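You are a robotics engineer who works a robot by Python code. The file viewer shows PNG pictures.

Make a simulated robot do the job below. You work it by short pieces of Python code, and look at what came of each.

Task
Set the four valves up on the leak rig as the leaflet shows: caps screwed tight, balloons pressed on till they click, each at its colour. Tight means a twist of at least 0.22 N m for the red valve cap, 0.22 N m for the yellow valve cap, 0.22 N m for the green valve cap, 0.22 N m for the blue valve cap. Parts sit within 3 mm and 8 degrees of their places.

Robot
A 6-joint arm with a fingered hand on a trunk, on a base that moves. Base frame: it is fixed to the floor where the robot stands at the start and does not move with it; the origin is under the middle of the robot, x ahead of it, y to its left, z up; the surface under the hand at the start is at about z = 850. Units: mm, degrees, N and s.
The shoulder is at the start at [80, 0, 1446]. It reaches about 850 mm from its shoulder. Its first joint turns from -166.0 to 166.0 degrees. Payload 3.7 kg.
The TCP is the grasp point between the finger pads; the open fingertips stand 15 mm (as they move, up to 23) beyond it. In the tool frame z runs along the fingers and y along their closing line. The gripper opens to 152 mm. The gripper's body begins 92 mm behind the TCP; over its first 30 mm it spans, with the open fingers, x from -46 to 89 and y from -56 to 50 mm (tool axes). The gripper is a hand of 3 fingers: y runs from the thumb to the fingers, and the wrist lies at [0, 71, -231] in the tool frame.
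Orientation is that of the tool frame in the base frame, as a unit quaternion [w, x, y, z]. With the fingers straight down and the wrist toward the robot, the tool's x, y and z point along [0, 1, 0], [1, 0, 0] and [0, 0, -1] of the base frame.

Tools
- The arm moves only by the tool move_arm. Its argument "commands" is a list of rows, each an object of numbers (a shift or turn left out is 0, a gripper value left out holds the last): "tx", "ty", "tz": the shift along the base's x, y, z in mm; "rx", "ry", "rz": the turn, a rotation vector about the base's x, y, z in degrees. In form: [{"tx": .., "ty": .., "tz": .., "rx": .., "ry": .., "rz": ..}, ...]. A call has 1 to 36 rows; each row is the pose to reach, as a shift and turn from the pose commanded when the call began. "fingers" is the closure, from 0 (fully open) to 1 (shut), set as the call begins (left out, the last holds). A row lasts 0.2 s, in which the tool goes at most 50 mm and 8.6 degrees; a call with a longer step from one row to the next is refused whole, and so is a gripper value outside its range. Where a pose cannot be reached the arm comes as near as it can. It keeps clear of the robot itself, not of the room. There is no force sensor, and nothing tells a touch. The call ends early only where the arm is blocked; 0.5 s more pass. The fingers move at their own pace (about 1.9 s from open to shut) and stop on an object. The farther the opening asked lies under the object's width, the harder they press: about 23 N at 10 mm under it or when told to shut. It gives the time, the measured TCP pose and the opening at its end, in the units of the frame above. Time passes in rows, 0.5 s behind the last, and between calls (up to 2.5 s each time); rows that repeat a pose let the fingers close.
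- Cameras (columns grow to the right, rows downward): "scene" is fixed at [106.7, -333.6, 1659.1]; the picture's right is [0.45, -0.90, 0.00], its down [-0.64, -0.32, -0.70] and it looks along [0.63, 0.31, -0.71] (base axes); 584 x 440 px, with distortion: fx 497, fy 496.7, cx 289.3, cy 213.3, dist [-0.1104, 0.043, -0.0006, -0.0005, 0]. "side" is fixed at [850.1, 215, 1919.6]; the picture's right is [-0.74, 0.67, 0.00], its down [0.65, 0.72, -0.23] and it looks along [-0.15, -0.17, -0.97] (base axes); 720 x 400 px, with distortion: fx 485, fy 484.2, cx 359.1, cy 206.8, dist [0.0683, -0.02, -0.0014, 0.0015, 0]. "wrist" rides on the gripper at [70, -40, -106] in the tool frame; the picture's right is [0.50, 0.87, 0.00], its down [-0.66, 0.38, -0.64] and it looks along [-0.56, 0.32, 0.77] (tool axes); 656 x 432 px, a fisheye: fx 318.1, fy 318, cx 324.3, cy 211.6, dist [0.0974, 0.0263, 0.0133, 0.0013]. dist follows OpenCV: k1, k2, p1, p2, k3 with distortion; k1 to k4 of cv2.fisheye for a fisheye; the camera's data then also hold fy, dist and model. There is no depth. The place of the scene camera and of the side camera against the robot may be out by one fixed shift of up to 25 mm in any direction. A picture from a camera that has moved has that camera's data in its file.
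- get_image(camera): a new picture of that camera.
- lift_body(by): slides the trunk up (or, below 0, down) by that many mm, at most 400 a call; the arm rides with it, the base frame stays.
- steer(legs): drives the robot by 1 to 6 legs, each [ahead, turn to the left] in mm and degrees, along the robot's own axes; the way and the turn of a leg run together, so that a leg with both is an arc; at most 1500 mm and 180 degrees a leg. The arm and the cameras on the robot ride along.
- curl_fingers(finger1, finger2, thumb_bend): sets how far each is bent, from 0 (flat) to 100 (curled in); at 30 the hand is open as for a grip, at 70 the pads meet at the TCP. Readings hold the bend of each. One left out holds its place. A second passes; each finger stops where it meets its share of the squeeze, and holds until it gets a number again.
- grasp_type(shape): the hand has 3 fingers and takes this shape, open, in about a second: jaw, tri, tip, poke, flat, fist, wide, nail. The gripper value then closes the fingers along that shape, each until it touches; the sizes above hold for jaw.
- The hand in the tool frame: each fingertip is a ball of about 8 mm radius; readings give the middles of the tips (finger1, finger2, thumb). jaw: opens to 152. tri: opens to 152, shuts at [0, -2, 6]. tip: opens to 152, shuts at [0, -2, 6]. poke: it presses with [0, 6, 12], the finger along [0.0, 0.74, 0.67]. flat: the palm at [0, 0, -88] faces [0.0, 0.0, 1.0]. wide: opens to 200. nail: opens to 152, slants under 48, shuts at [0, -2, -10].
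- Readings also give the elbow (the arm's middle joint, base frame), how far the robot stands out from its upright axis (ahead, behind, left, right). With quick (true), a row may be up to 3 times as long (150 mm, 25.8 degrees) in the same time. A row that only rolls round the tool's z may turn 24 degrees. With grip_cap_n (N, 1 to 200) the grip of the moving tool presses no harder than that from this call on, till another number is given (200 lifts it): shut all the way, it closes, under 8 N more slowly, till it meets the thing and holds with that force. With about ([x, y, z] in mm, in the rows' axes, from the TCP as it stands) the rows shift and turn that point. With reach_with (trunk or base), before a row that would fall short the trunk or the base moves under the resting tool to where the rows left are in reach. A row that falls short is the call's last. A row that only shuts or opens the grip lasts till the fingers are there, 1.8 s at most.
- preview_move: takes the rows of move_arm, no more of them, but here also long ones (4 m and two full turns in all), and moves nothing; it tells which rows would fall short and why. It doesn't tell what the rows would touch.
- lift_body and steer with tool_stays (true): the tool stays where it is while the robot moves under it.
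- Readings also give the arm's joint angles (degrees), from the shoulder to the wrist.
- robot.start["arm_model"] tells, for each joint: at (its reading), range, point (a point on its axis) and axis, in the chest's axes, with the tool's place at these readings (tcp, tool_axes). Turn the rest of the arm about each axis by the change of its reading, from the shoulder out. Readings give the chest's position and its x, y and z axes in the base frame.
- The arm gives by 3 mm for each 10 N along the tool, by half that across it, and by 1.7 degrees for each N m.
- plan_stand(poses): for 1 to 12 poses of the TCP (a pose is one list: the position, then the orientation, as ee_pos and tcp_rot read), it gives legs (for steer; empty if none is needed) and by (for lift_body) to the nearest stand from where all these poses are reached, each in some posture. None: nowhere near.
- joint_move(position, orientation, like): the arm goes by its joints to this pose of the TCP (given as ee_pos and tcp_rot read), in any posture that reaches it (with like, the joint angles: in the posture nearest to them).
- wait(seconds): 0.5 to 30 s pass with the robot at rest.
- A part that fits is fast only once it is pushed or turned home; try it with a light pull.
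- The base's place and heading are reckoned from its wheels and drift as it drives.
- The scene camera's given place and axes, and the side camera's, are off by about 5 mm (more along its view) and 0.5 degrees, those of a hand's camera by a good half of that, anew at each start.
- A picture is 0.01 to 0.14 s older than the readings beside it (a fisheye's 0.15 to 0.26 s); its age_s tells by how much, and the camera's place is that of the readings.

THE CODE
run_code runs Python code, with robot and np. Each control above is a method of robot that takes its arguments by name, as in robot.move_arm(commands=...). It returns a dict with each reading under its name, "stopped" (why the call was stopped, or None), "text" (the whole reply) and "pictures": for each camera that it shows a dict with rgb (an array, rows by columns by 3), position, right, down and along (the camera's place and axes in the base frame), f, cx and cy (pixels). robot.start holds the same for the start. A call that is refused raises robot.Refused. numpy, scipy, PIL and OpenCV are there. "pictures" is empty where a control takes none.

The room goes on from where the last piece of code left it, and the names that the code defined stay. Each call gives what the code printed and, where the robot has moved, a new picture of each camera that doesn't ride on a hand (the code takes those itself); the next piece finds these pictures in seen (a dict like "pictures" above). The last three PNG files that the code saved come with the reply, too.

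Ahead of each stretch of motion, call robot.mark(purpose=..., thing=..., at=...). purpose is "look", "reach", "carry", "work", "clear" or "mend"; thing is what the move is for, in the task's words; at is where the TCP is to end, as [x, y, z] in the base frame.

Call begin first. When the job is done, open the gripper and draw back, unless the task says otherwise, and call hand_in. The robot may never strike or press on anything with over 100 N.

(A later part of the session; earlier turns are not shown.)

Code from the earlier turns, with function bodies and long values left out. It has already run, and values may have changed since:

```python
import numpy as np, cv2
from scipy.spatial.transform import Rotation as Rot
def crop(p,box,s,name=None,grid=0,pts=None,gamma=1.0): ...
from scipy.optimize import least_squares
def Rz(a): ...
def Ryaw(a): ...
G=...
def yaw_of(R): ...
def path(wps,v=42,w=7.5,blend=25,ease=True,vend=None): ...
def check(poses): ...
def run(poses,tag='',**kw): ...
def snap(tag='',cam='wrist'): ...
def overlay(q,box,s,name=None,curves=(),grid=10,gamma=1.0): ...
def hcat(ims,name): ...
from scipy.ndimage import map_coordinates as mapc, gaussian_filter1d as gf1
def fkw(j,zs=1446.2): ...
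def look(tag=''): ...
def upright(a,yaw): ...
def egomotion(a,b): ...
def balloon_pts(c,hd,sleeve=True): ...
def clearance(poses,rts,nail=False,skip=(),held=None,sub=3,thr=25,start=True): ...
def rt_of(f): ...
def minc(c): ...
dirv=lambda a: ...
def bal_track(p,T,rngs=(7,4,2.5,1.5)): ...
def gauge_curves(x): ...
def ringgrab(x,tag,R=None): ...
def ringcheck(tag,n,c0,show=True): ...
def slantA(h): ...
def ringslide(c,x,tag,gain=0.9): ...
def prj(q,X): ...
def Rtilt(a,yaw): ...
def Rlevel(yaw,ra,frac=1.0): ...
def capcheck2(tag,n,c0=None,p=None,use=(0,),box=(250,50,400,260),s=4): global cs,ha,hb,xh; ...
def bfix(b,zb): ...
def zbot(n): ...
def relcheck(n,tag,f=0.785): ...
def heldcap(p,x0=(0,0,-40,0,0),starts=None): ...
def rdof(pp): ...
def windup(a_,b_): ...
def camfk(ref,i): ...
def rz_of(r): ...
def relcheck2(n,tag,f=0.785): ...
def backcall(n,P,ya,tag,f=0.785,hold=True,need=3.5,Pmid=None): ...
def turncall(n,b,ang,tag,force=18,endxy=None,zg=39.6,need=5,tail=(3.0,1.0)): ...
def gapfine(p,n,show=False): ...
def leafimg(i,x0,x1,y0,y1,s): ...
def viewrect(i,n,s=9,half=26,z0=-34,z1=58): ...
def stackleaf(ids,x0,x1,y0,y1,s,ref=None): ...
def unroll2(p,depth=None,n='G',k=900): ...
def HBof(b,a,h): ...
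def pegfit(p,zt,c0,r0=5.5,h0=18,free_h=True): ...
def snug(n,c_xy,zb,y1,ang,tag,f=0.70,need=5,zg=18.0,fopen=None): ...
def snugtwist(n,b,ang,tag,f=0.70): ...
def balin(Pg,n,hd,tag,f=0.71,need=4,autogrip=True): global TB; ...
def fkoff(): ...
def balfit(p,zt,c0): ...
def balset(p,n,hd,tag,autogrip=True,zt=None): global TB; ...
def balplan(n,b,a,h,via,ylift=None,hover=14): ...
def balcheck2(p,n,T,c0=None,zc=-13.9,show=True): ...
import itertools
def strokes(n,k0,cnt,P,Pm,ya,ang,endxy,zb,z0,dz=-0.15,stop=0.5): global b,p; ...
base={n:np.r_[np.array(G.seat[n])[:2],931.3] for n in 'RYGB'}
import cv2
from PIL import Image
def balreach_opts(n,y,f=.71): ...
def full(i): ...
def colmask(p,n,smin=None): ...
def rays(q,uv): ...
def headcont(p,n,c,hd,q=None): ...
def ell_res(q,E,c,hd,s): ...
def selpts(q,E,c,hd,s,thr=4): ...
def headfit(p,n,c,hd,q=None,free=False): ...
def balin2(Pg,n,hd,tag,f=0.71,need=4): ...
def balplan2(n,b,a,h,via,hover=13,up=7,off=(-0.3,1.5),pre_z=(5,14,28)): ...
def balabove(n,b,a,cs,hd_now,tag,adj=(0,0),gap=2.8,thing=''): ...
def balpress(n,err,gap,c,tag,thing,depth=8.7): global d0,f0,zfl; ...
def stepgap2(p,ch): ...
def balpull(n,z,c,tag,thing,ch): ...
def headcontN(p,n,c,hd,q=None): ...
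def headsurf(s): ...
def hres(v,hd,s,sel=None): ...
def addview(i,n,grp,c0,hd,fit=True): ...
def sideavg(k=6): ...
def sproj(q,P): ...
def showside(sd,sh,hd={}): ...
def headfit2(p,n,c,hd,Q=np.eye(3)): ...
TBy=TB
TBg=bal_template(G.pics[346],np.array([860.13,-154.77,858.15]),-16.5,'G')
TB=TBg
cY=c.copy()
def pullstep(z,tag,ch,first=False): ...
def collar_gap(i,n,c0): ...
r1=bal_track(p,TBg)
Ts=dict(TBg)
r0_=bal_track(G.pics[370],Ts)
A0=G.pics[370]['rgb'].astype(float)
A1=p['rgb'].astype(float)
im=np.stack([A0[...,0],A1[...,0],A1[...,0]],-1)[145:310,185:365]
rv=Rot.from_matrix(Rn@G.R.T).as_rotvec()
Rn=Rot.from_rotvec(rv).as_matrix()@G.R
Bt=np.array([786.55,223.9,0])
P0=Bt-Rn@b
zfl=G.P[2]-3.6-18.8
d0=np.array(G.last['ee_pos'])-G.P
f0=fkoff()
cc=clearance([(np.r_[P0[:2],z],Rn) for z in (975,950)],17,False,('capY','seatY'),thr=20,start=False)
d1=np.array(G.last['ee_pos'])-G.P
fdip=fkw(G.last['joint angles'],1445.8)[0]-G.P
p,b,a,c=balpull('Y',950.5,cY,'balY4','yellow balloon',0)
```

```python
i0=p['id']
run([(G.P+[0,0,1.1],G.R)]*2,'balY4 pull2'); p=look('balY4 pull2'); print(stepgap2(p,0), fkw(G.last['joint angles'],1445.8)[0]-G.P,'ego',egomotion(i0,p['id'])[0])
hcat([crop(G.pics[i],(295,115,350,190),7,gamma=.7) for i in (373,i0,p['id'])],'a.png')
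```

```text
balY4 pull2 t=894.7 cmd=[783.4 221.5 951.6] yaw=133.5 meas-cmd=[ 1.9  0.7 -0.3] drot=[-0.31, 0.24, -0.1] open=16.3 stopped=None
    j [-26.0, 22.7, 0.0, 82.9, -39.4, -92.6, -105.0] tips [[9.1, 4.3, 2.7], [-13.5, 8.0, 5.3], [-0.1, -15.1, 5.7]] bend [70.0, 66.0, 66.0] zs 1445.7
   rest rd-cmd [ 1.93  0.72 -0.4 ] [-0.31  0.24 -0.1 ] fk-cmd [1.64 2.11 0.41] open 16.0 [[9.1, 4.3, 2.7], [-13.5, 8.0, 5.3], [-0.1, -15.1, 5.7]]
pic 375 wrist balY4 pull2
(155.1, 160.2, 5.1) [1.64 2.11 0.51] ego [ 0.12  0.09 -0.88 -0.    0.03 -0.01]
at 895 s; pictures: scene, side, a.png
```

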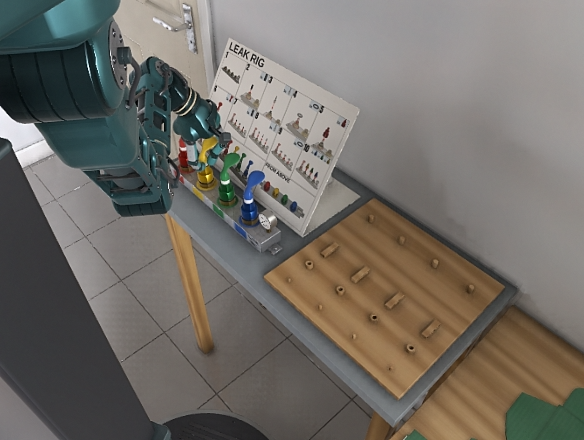

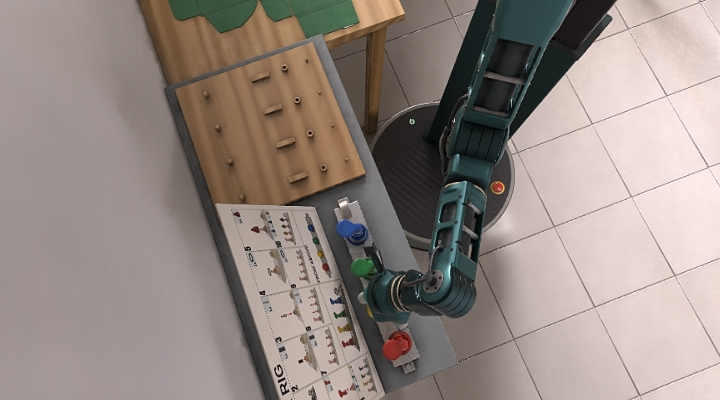

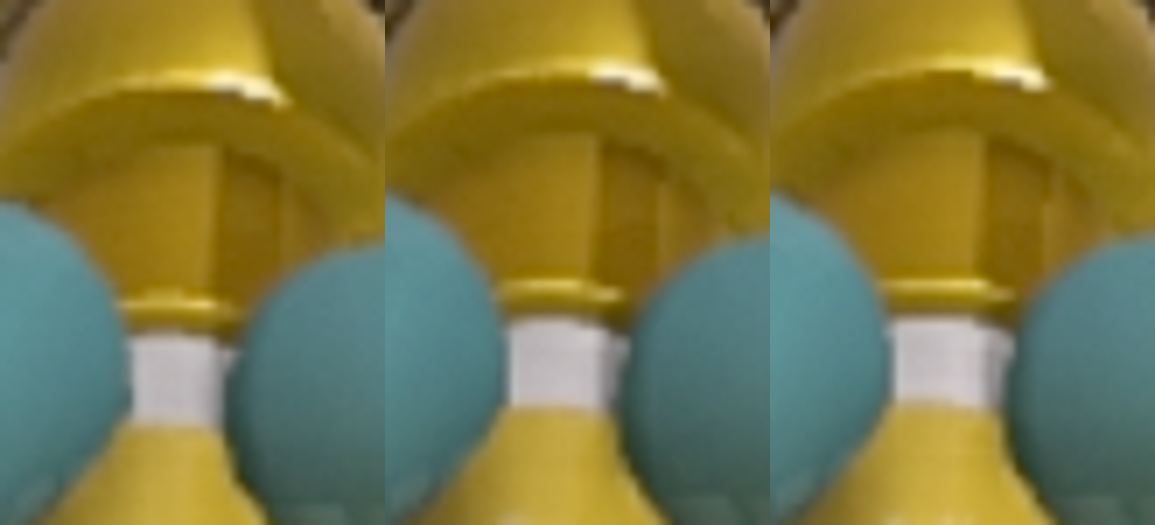

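```python
keep=dict(G.obs); sh=np.array([-0.8,-2.6,0.3])
G.obs={k:(v+sh if k[:3] in('bal','cap','sea') else v) for k,v in keep.items()}
G.obs['balY']=balloon_pts(base['Y']+sh,-20.5)
P0=G.P.copy(); R_=G.R.copy()
for f in (.78,.75,.72,.69): print(f,clearance([(P0,R_)]*2,rt_of(f),False,(),thr=18,start=False))
res=[]
for f,al,m,dz,al2,m2,yw in itertools.product((.74,.70),(200,208,216),(22,30),(6,12),(160,180),(20,34),(134,141)):
    W1=P0+m*dirv(al)+[0,0,dz]; W2=W1+m2*dirv(al2)+[0,0,26]; W3=W2+40*dirv(165)+[0,0,40]
    ps=path([(W1,R_),(W2,Ryaw(yw)),(W3,Ryaw(yw+4))],blend=12)
    c_=clearance(ps,rt_of(f),False,(),thr=18,start=True,sub=3); res.append((minc(c_),f,al,m,dz,al2,m2,yw,len(ps),round(check(ps).min(),1),c_))
res.sort(key=lambda r:-r[0])
for r in res[:8]: print(r)
```

```text
0.78 {'balY': (2.7, 'th2', 0), 'capY': (8.0, 'f23', 0), 'balR': (15.1, 'f22', 0)}
0.75 {'balY': (3.8, 'th2', 0), 'capY': (10.2, 'f23', 0), 'balR': (14.3, 'f22', 0)}
0.72 {'balY': (4.9, 'th2', 0), 'capY': (12.1, 'th3', 0), 'balR': (13.5, 'f22', 0)}
0.69 {'balY': (6.0, 'th2', 0), 'balR': (12.7, 'f22', 0), 'capY': (13.9, 'th3', 0)}
(5.5, 0.7, 200, 30, 6, 160, 20, 134, 5, np.float64(2.0), {'balY': (5.5, 'th2', 0), 'capY': (9.6, 'f23', 0), 'balG': (11.7, 'th2', 1), 'balR': (13.0, 'f22', 0)})
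(5.5, 0.7, 200, 30, 6, 160, 20, 141, 5, np.float64(6.0), {'balY': (5.5, 'th2', 0), 'capY': (9.8, 'f23', 0), 'balG': (11.6, 'th2', 1), 'balR': (13.0, 'f22', 0)})
(5.5, 0.7, 200, 30, 6, 160, 34, 134, 5, np.float64(1.0), {'balY': (5.5, 'th2', 0), 'capY': (9.8, 'f23', 0), 'balG': (10.9, 'th2', 1), 'balR': (13.0, 'f22', 0)})
(5.5, 0.7, 200, 30, 6, 160, 34, 141, 5, np.float64(4.0), {'balY': (5.5, 'th2', 0), 'capY': (9.8, 'f23', 0), 'balG': (11.6, 'th2', 1), 'balR': (13.0, 'f22', 0)})
(5.5, 0.7, 200, 30, 6, 180, 20, 134, 5, np.float64(2.0), {'balY': (5.5, 'th2', 0), 'balG': (8.9, 'th2', 1), 'capY': (9.6, 'f23', 0), 'balR': (13.0, 'f22', 0)})
(5.5, 0.7, 200, 30, 6, 180, 20, 141, 5, np.float64(6.0), {'balY': (5.5, 'th2', 0), 'capY': (9.8, 'f23', 0), 'balG': (10.0, 'th2', 1), 'balR': (13.0, 'f22', 0)})
(5.5, 0.7, 200, 30, 6, 180, 34, 134, 5, np.float64(1.0), {'balY': (5.5, 'th2', 0), 'balG': (8.1, 'th2', 1), 'capY': (9.8, 'f23', 0), 'balR': (13.0, 'f22', 0)})
(5.5, 0.7, 200, 30, 6, 180, 34, 141, 5, np.float64(4.0), {'balY': (5.5, 'th2', 0), 'balG': (9.4, 'th2', 1), 'capY': (9.8, 'f23', 0), 'balR': (13.0, 'f22', 0)})
at 895 s; pictures: none, as the robot has not moved
```

```python
W1=P0+30*dirv(202)+[0,0,6]; W2=W1+22*dirv(165)+[0,0,26]; Wf=np.array([680.,255,1045])
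ps=path([(W1,R_),(W2,Ryaw(142)),(W2+[-28,12,34],Ryaw(151)),(Wf,Ryaw(160))],blend=12)
c_=clearance(ps,rt_of(.70),False,(),thr=18,start=True,sub=4); m=check(ps); print(len(ps),c_,m); assert minc(c_)>=5 and m.min()>=3
robot.mark(purpose='clear',thing='yellow balloon',at=[float(v) for v in Wf])
r0=G.last; i0=p['id']
run([(G.P.copy(),G.R.copy())],'balY release',fingers=.70); p=snap('balY released')
print('fk',fkw(r0['joint angles'],1445.8)[0]-G.P,'->',fkw(G.last['joint angles'],1445.8)[0]-G.P,'ego',egomotion(i0,p['id'])[0],stepgap2(p,0))
hcat([crop(G.pics[i0],(260,55,390,235),5,gamma=.7),crop(p,(260,55,390,235),5,gamma=.7)],'a.png')
pYrel=p
```

```text
6 {'balY': (5.4, 'f23', 0), 'capY': (9.1, 'f23', 0), 'balG': (10.5, 'th2', 1), 'balR': (13.0, 'f22', 0)} [20. 16. 13. 10.  8.  7.]
balY release t=896.6 cmd=[783.4 221.5 951.6] yaw=133.5 meas-cmd=[1. 2. 1.] drot=[-0.27, 0.13, -0.05] open=45.9 stopped=None
    j [-26.0, 22.7, 0.0, 83.0, -39.4, -92.7, -105.1] tips [[25.4, 14.7, 6.1], [-27.0, 15.2, 6.0], [0.2, -31.4, 6.0]] bend [59.0, 58.0, 58.0] zs 1445.7
pic 376 wrist balY released
fk [1.64 2.11 0.51] -> [1.46 2.   0.95] ego [ 0.03  0.04  0.91  0.02 -0.03  0.  ] (154.0, 158.7, 4.7)
at 897 s; pictures: scene, side, a.png
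```

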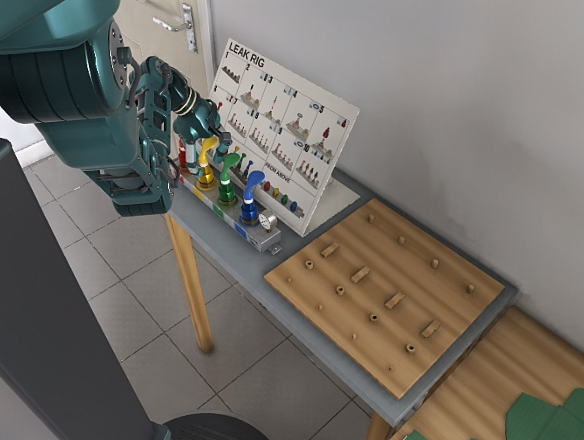

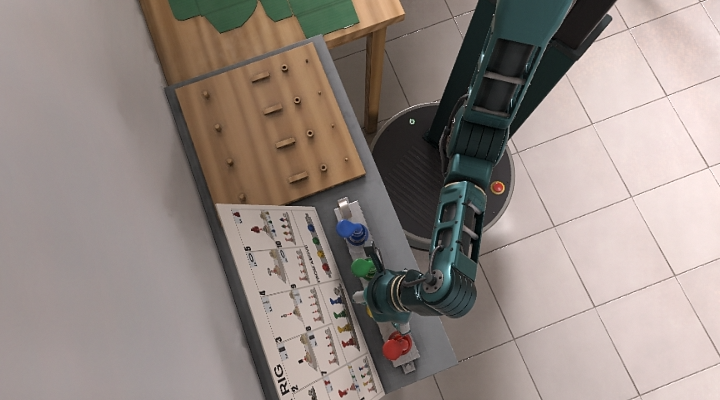

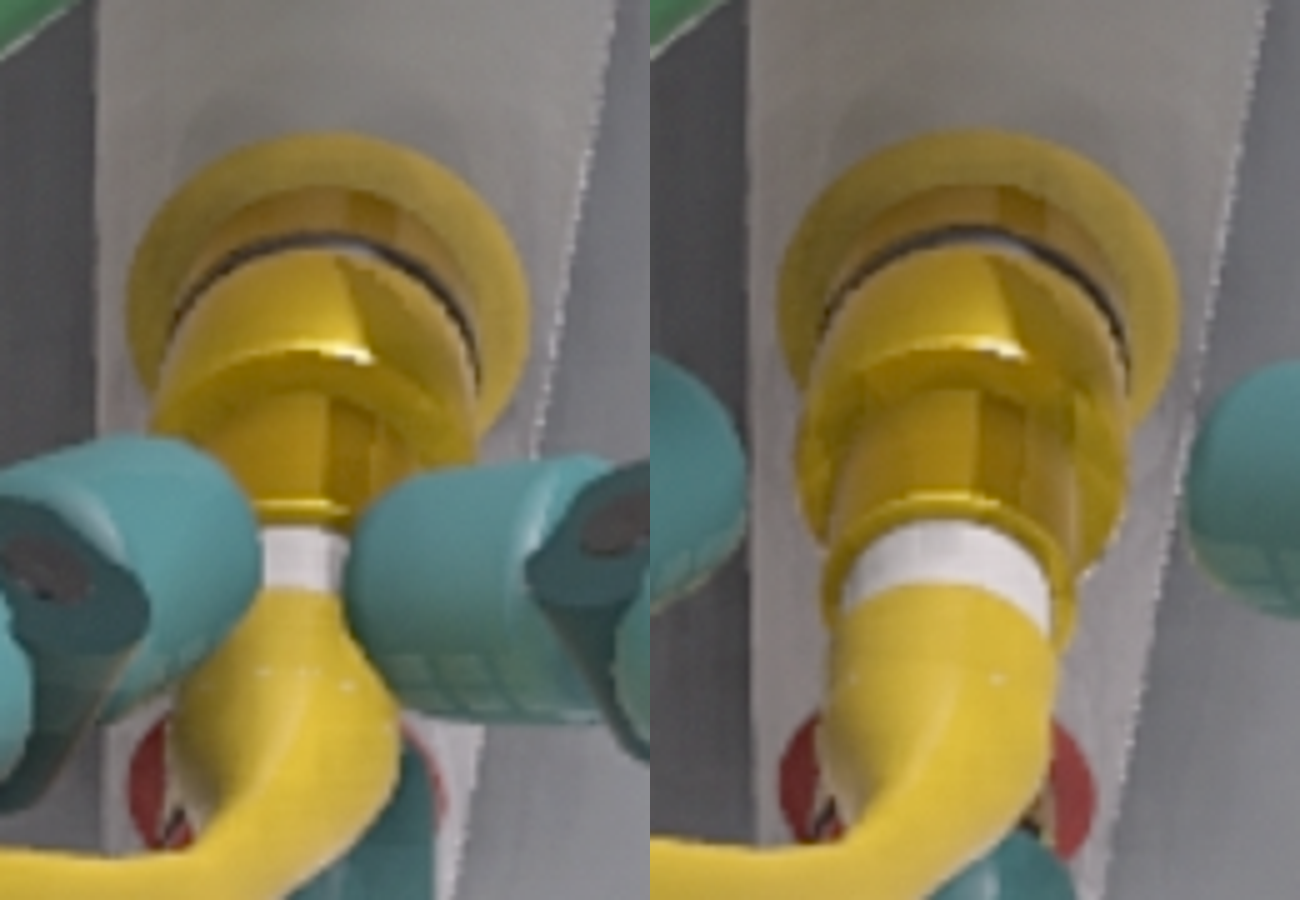

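```python
run(ps,'draw back',fingers=.70)
p=look('final'); Image.fromarray(p['rgb']).save('b.png')
sd=sideavg(8); showside(sd,np.array([-0.25,0.85]),{n:-21 for n in 'RYGB'})
sc=np.mean([robot.get_image(camera='scene')['pictures']['scene']['rgb'].astype(float) for _ in range(6)],0)
Image.fromarray(np.clip(sc[95:265,150:330]*1.15,0,255).astype(np.uint8)).resize((180*6,170*6),Image.LANCZOS).save('c.png')
```

```text
draw back t=898.4 cmd=[ 680.  255. 1045.] yaw=160.0 meas-cmd=[1.6 1.2 3.1] drot=[-0.13, 0.19, 0.21] open=46.6 stopped=None
    j [-37.6, 17.3, 0.0, 114.7, -37.9, -108.2, -135.0] tips [[26.8, 15.6, 6.2], [-26.9, 15.7, 6.1], [0.2, -31.4, 6.0]] bend [58.0, 58.0, 58.0] zs 1445.7
   rest rd-cmd [1.8 1.2 3. ] [-0.13  0.19  0.21] fk-cmd [3.05 0.98 3.24] open 46.6 [[26.8, 15.6, 6.2], [-26.9, 15.7, 6.1], [0.2, -31.4, 6.0]]
pic 377 wrist final
at 899 s; pictures: scene, side, b.png, a.png, c.png
```

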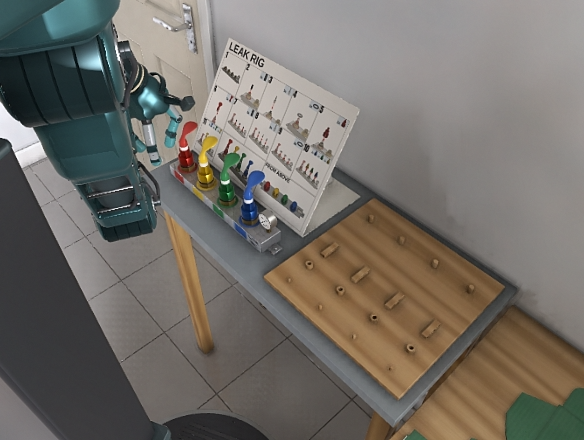

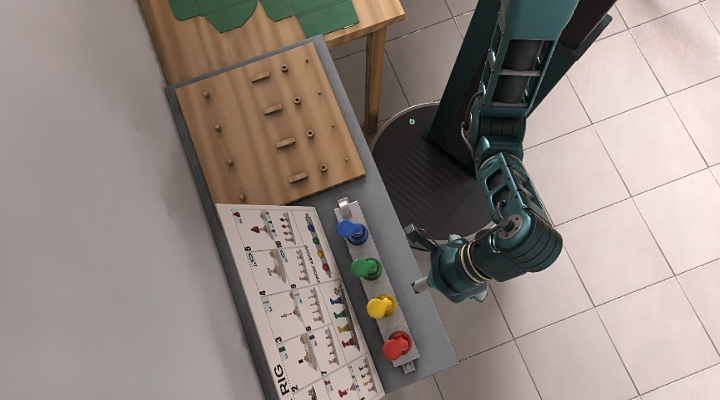

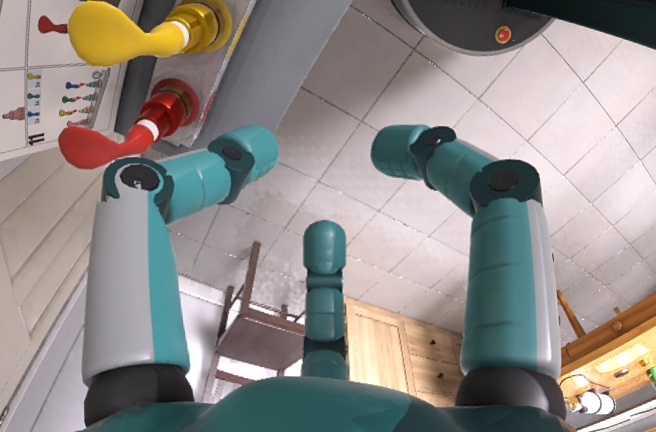

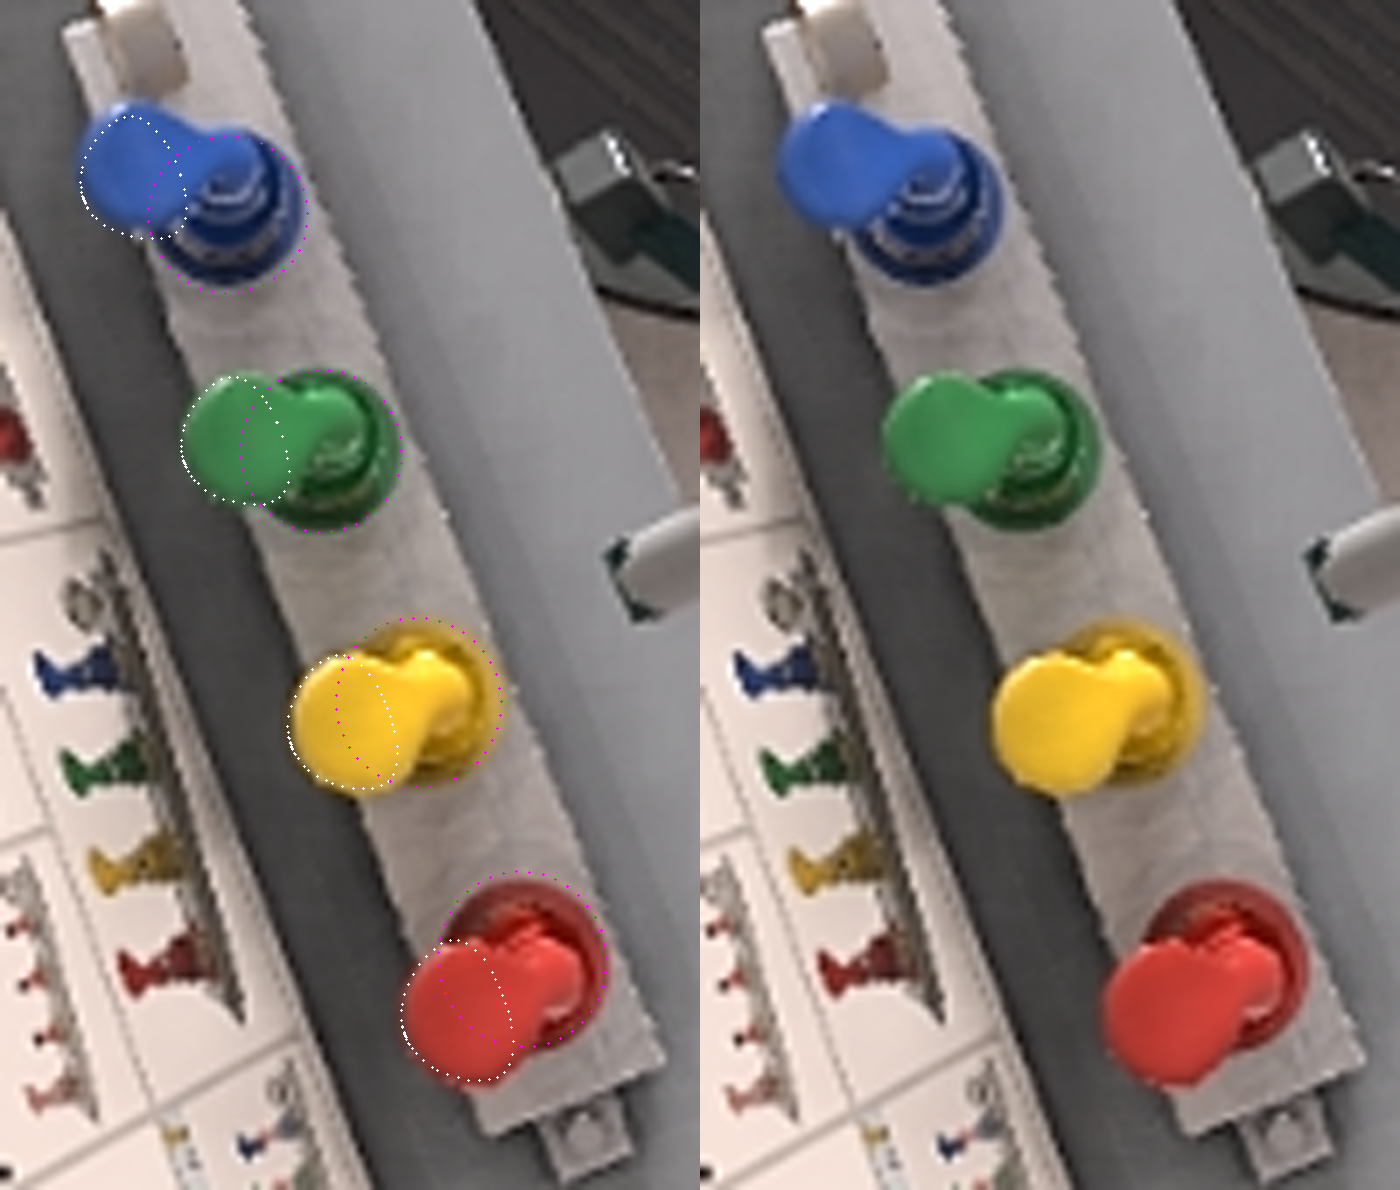

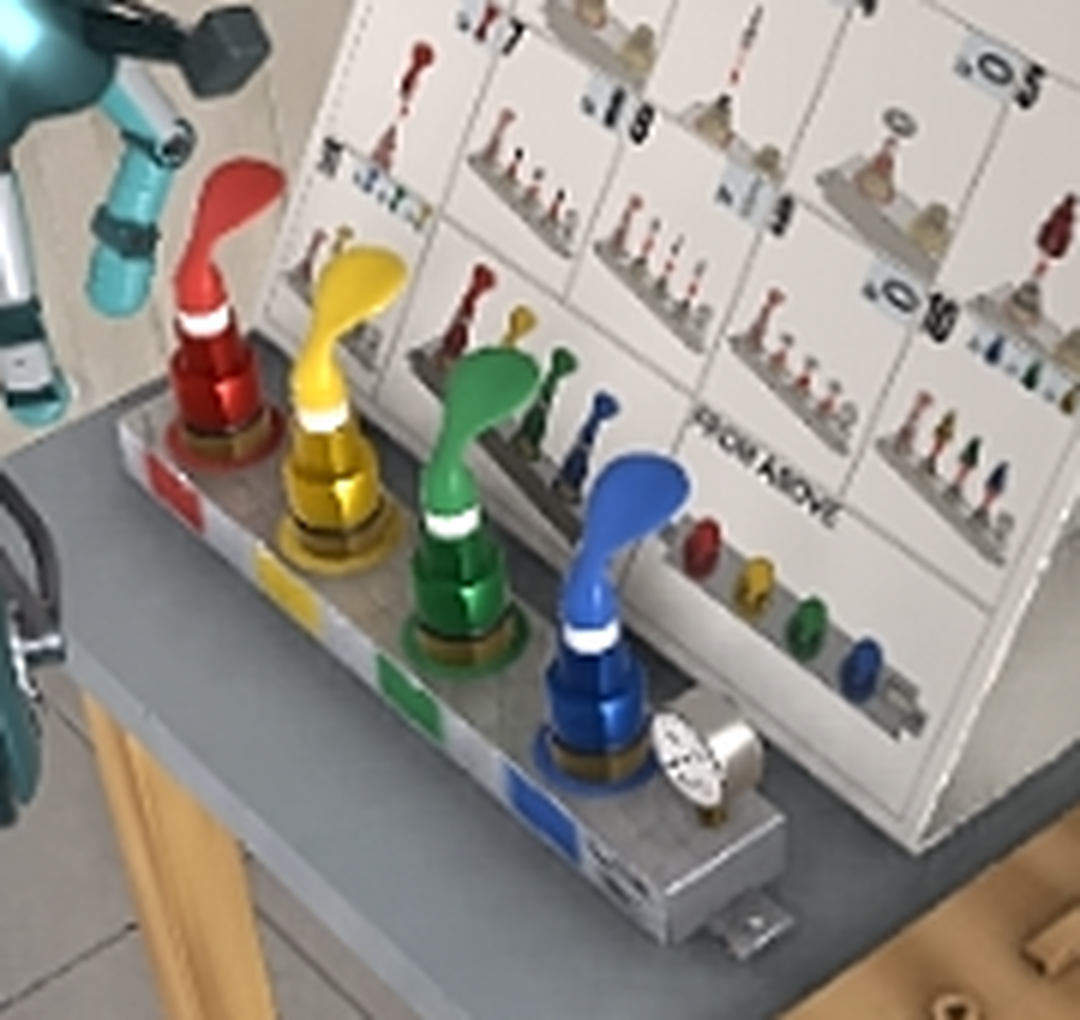

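```python
img=sd['rgbf']; chroma=img-img.mean(2,keepdims=True)
def sedges(uv,N,rng,field):
    s=np.arange(-rng,rng+.01,.1); P=uv[:,None]+s[None,:,None]*N[:,None]
    I=np.stack([mapc(field[...,k],[P[...,1].ravel(),P[...,0].ravel()],order=3).reshape(P.shape[:2]) for k in range(3)],-1)
    g=np.linalg.norm(np.gradient(I,axis=1),axis=2); i=g.argmax(1); return uv+s[i][:,None]*N,(i>0)&(i<len(s)-1),g.max(1)
cen={}; out={}
for n in 'RYGB':
    s_=np.array(G.seat[n],float); sh2=np.array({'R':(0,1.8),'Y':(0,.8),'G':(-.3,.8),'B':(-.7,0)}[n],float)
    A=np.radians(np.linspace(*{'R':(100,270),'Y':(60,260),'G':(30,240),'B':(20,200)}[n],60)); rad=G.ss[0]
    for it in range(3):
        ring=lambda r:sproj(sd,s_+np.c_[r*np.cos(A),r*np.sin(A),0*A+G.ss[1]]); uv=ring(rad)+sh2; N=ring(rad+1)-ring(rad); N/=np.linalg.norm(N,axis=1)[:,None]
        E,ok,_=sedges(uv,N,1.5,img); o=least_squares(lambda x:((ring(rad)+x-E)*N).sum(1)[ok],sh2,loss='soft_l1',f_scale=.2); sh2=o.x
    cen[n]=sh2; hd=-21.; S,u=headsurf(G.head2); dl=0
    for it in range(4):
        an=np.linspace(0,2*np.pi,72,endpoint=False); N=np.c_[np.cos(an),np.sin(an)]
        def sup(hd):
            uv=sproj(sd,S@Rz(hd).T+s_+[0,0,29])+sh2; i=(N@uv.T).argmax(1); return uv[i],u[i]
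        uv,uu=sup(hd); E,ok,_=sedges(uv+dl*N,N,1.6,img); ok&=uu>-0.15
        o=least_squares(lambda x:np.r_[((sup(x[0])[0]+x[1]*N+x[2]*np.array([-.93,.36])-E)*N).sum(1)[ok],x[2]/1.],[hd,dl,0],loss='soft_l1',f_scale=.2,diff_step=1e-2); hd,dl=o.x[:2]
    out[n]=hd; print(n,'disc shift',np.round(sh2,2),'head',round(hd,1),np.round(o.x[1:],2),round(float(np.std(o.fun)),2),int(ok.sum()))
# rig direction as this camera sees it
def back(n):
    s_=np.array(G.seat[n],float)+[0,0,G.ss[1]]; t=sproj(sd,[s_])[0]+cen[n]
    return least_squares(lambda x:sproj(sd,[np.r_[x,s_[2]]])[0]-t,s_[:2]).x
C=np.array([back(n) for n in 'BGYR']); d=np.linalg.svd(C-C.mean(0))[2][0]; d*=np.sign(d[1]); nrm=np.degrees(np.arctan2(d[1],d[0]))-90
print('rig normal',round(nrm,1),{n:round(float(v-nrm),1) for n,v in out.items()},np.linalg.norm(np.diff(C,axis=0),axis=1))
```

```text
R disc shift [-0.06  1.94] head -22.0 [-0.14 -0.03] 0.56 32
Y disc shift [-0.43  1.19] head -19.7 [ 0.43 -1.04] 0.33 32
G disc shift [-0.37  0.78] head -19.6 [-0.08 -0.02] 0.66 27
B disc shift [-0.93 -0.35] head -24.1 [-0.96 -0.2 ] 0.69 31
rig normal -20.7 {'R': -1.3, 'Y': 1.0, 'G': 1.1, 'B': -3.4} [81.57 81.44 81.35]
at 899 s; pictures: none, as the robot has not moved
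```

```python
s0=robot.start['pictures']['scene']['rgb']; d0_=robot.start['pictures']['side']['rgb']
g=lambda a:cv2.cvtColor(np.clip(a,0,255).astype(np.uint8),cv2.COLOR_RGB2GRAY).astype(float)
def ana(a,b):
    A,B=g(a),g(b); B*=np.median(A)/np.median(B); return np.clip(np.stack([A,B,B],-1),0,255).astype(np.uint8)
Image.fromarray(ana(s0,sc)).resize((1168,880),Image.LANCZOS).save('a.png')
Image.fromarray(ana(d0_,sd['rgbf'])).resize((1440,800),Image.LANCZOS).save('b.png')
print(G.last['opening'],G.last['ee_pos'],clearance([(G.P,G.R)]*2,rt_of(.70),False,(),thr=90,start=False))
```

```text
46.6 [681.8, 256.2, 1048.0] {}
at 899 s; pictures: a.png, b.png
```

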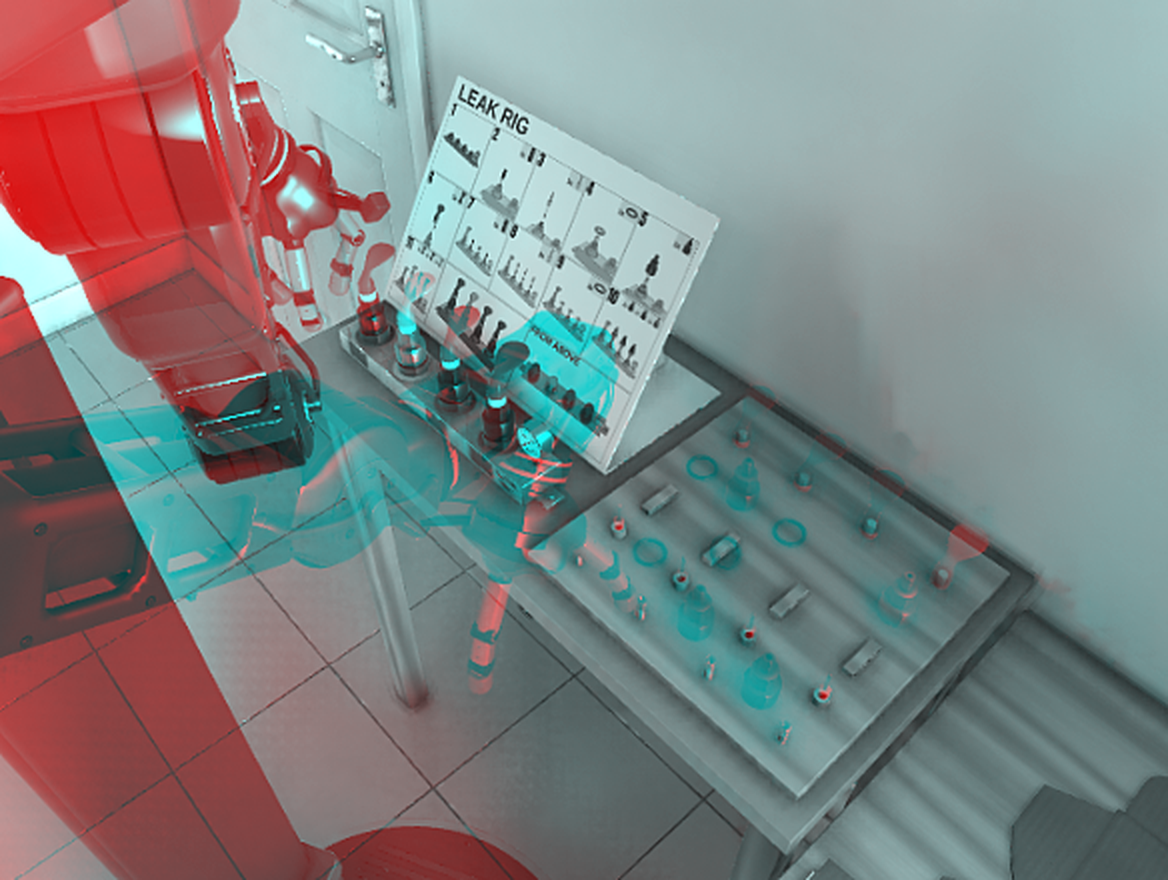

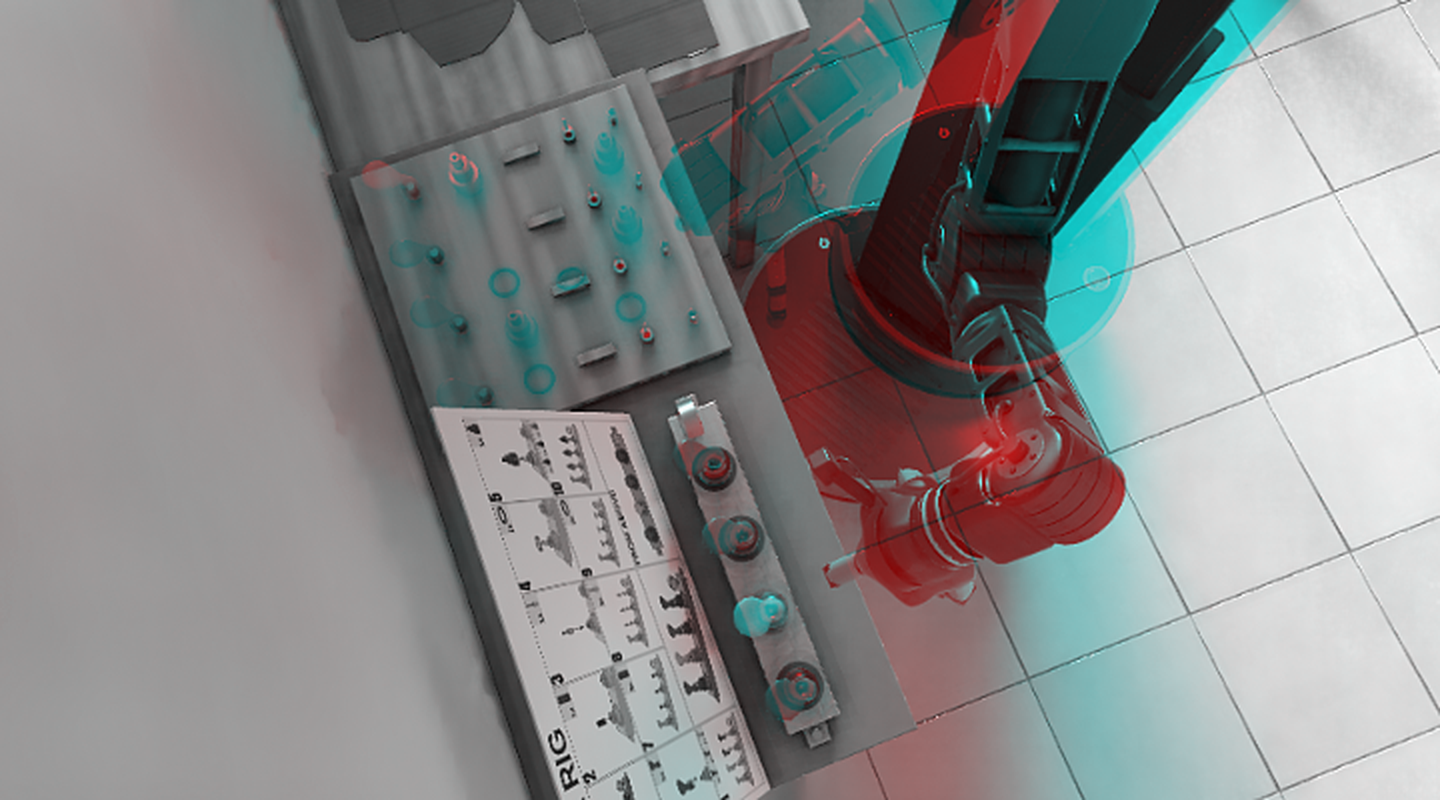

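Request:
hand_in()

```text
Handed in.
```

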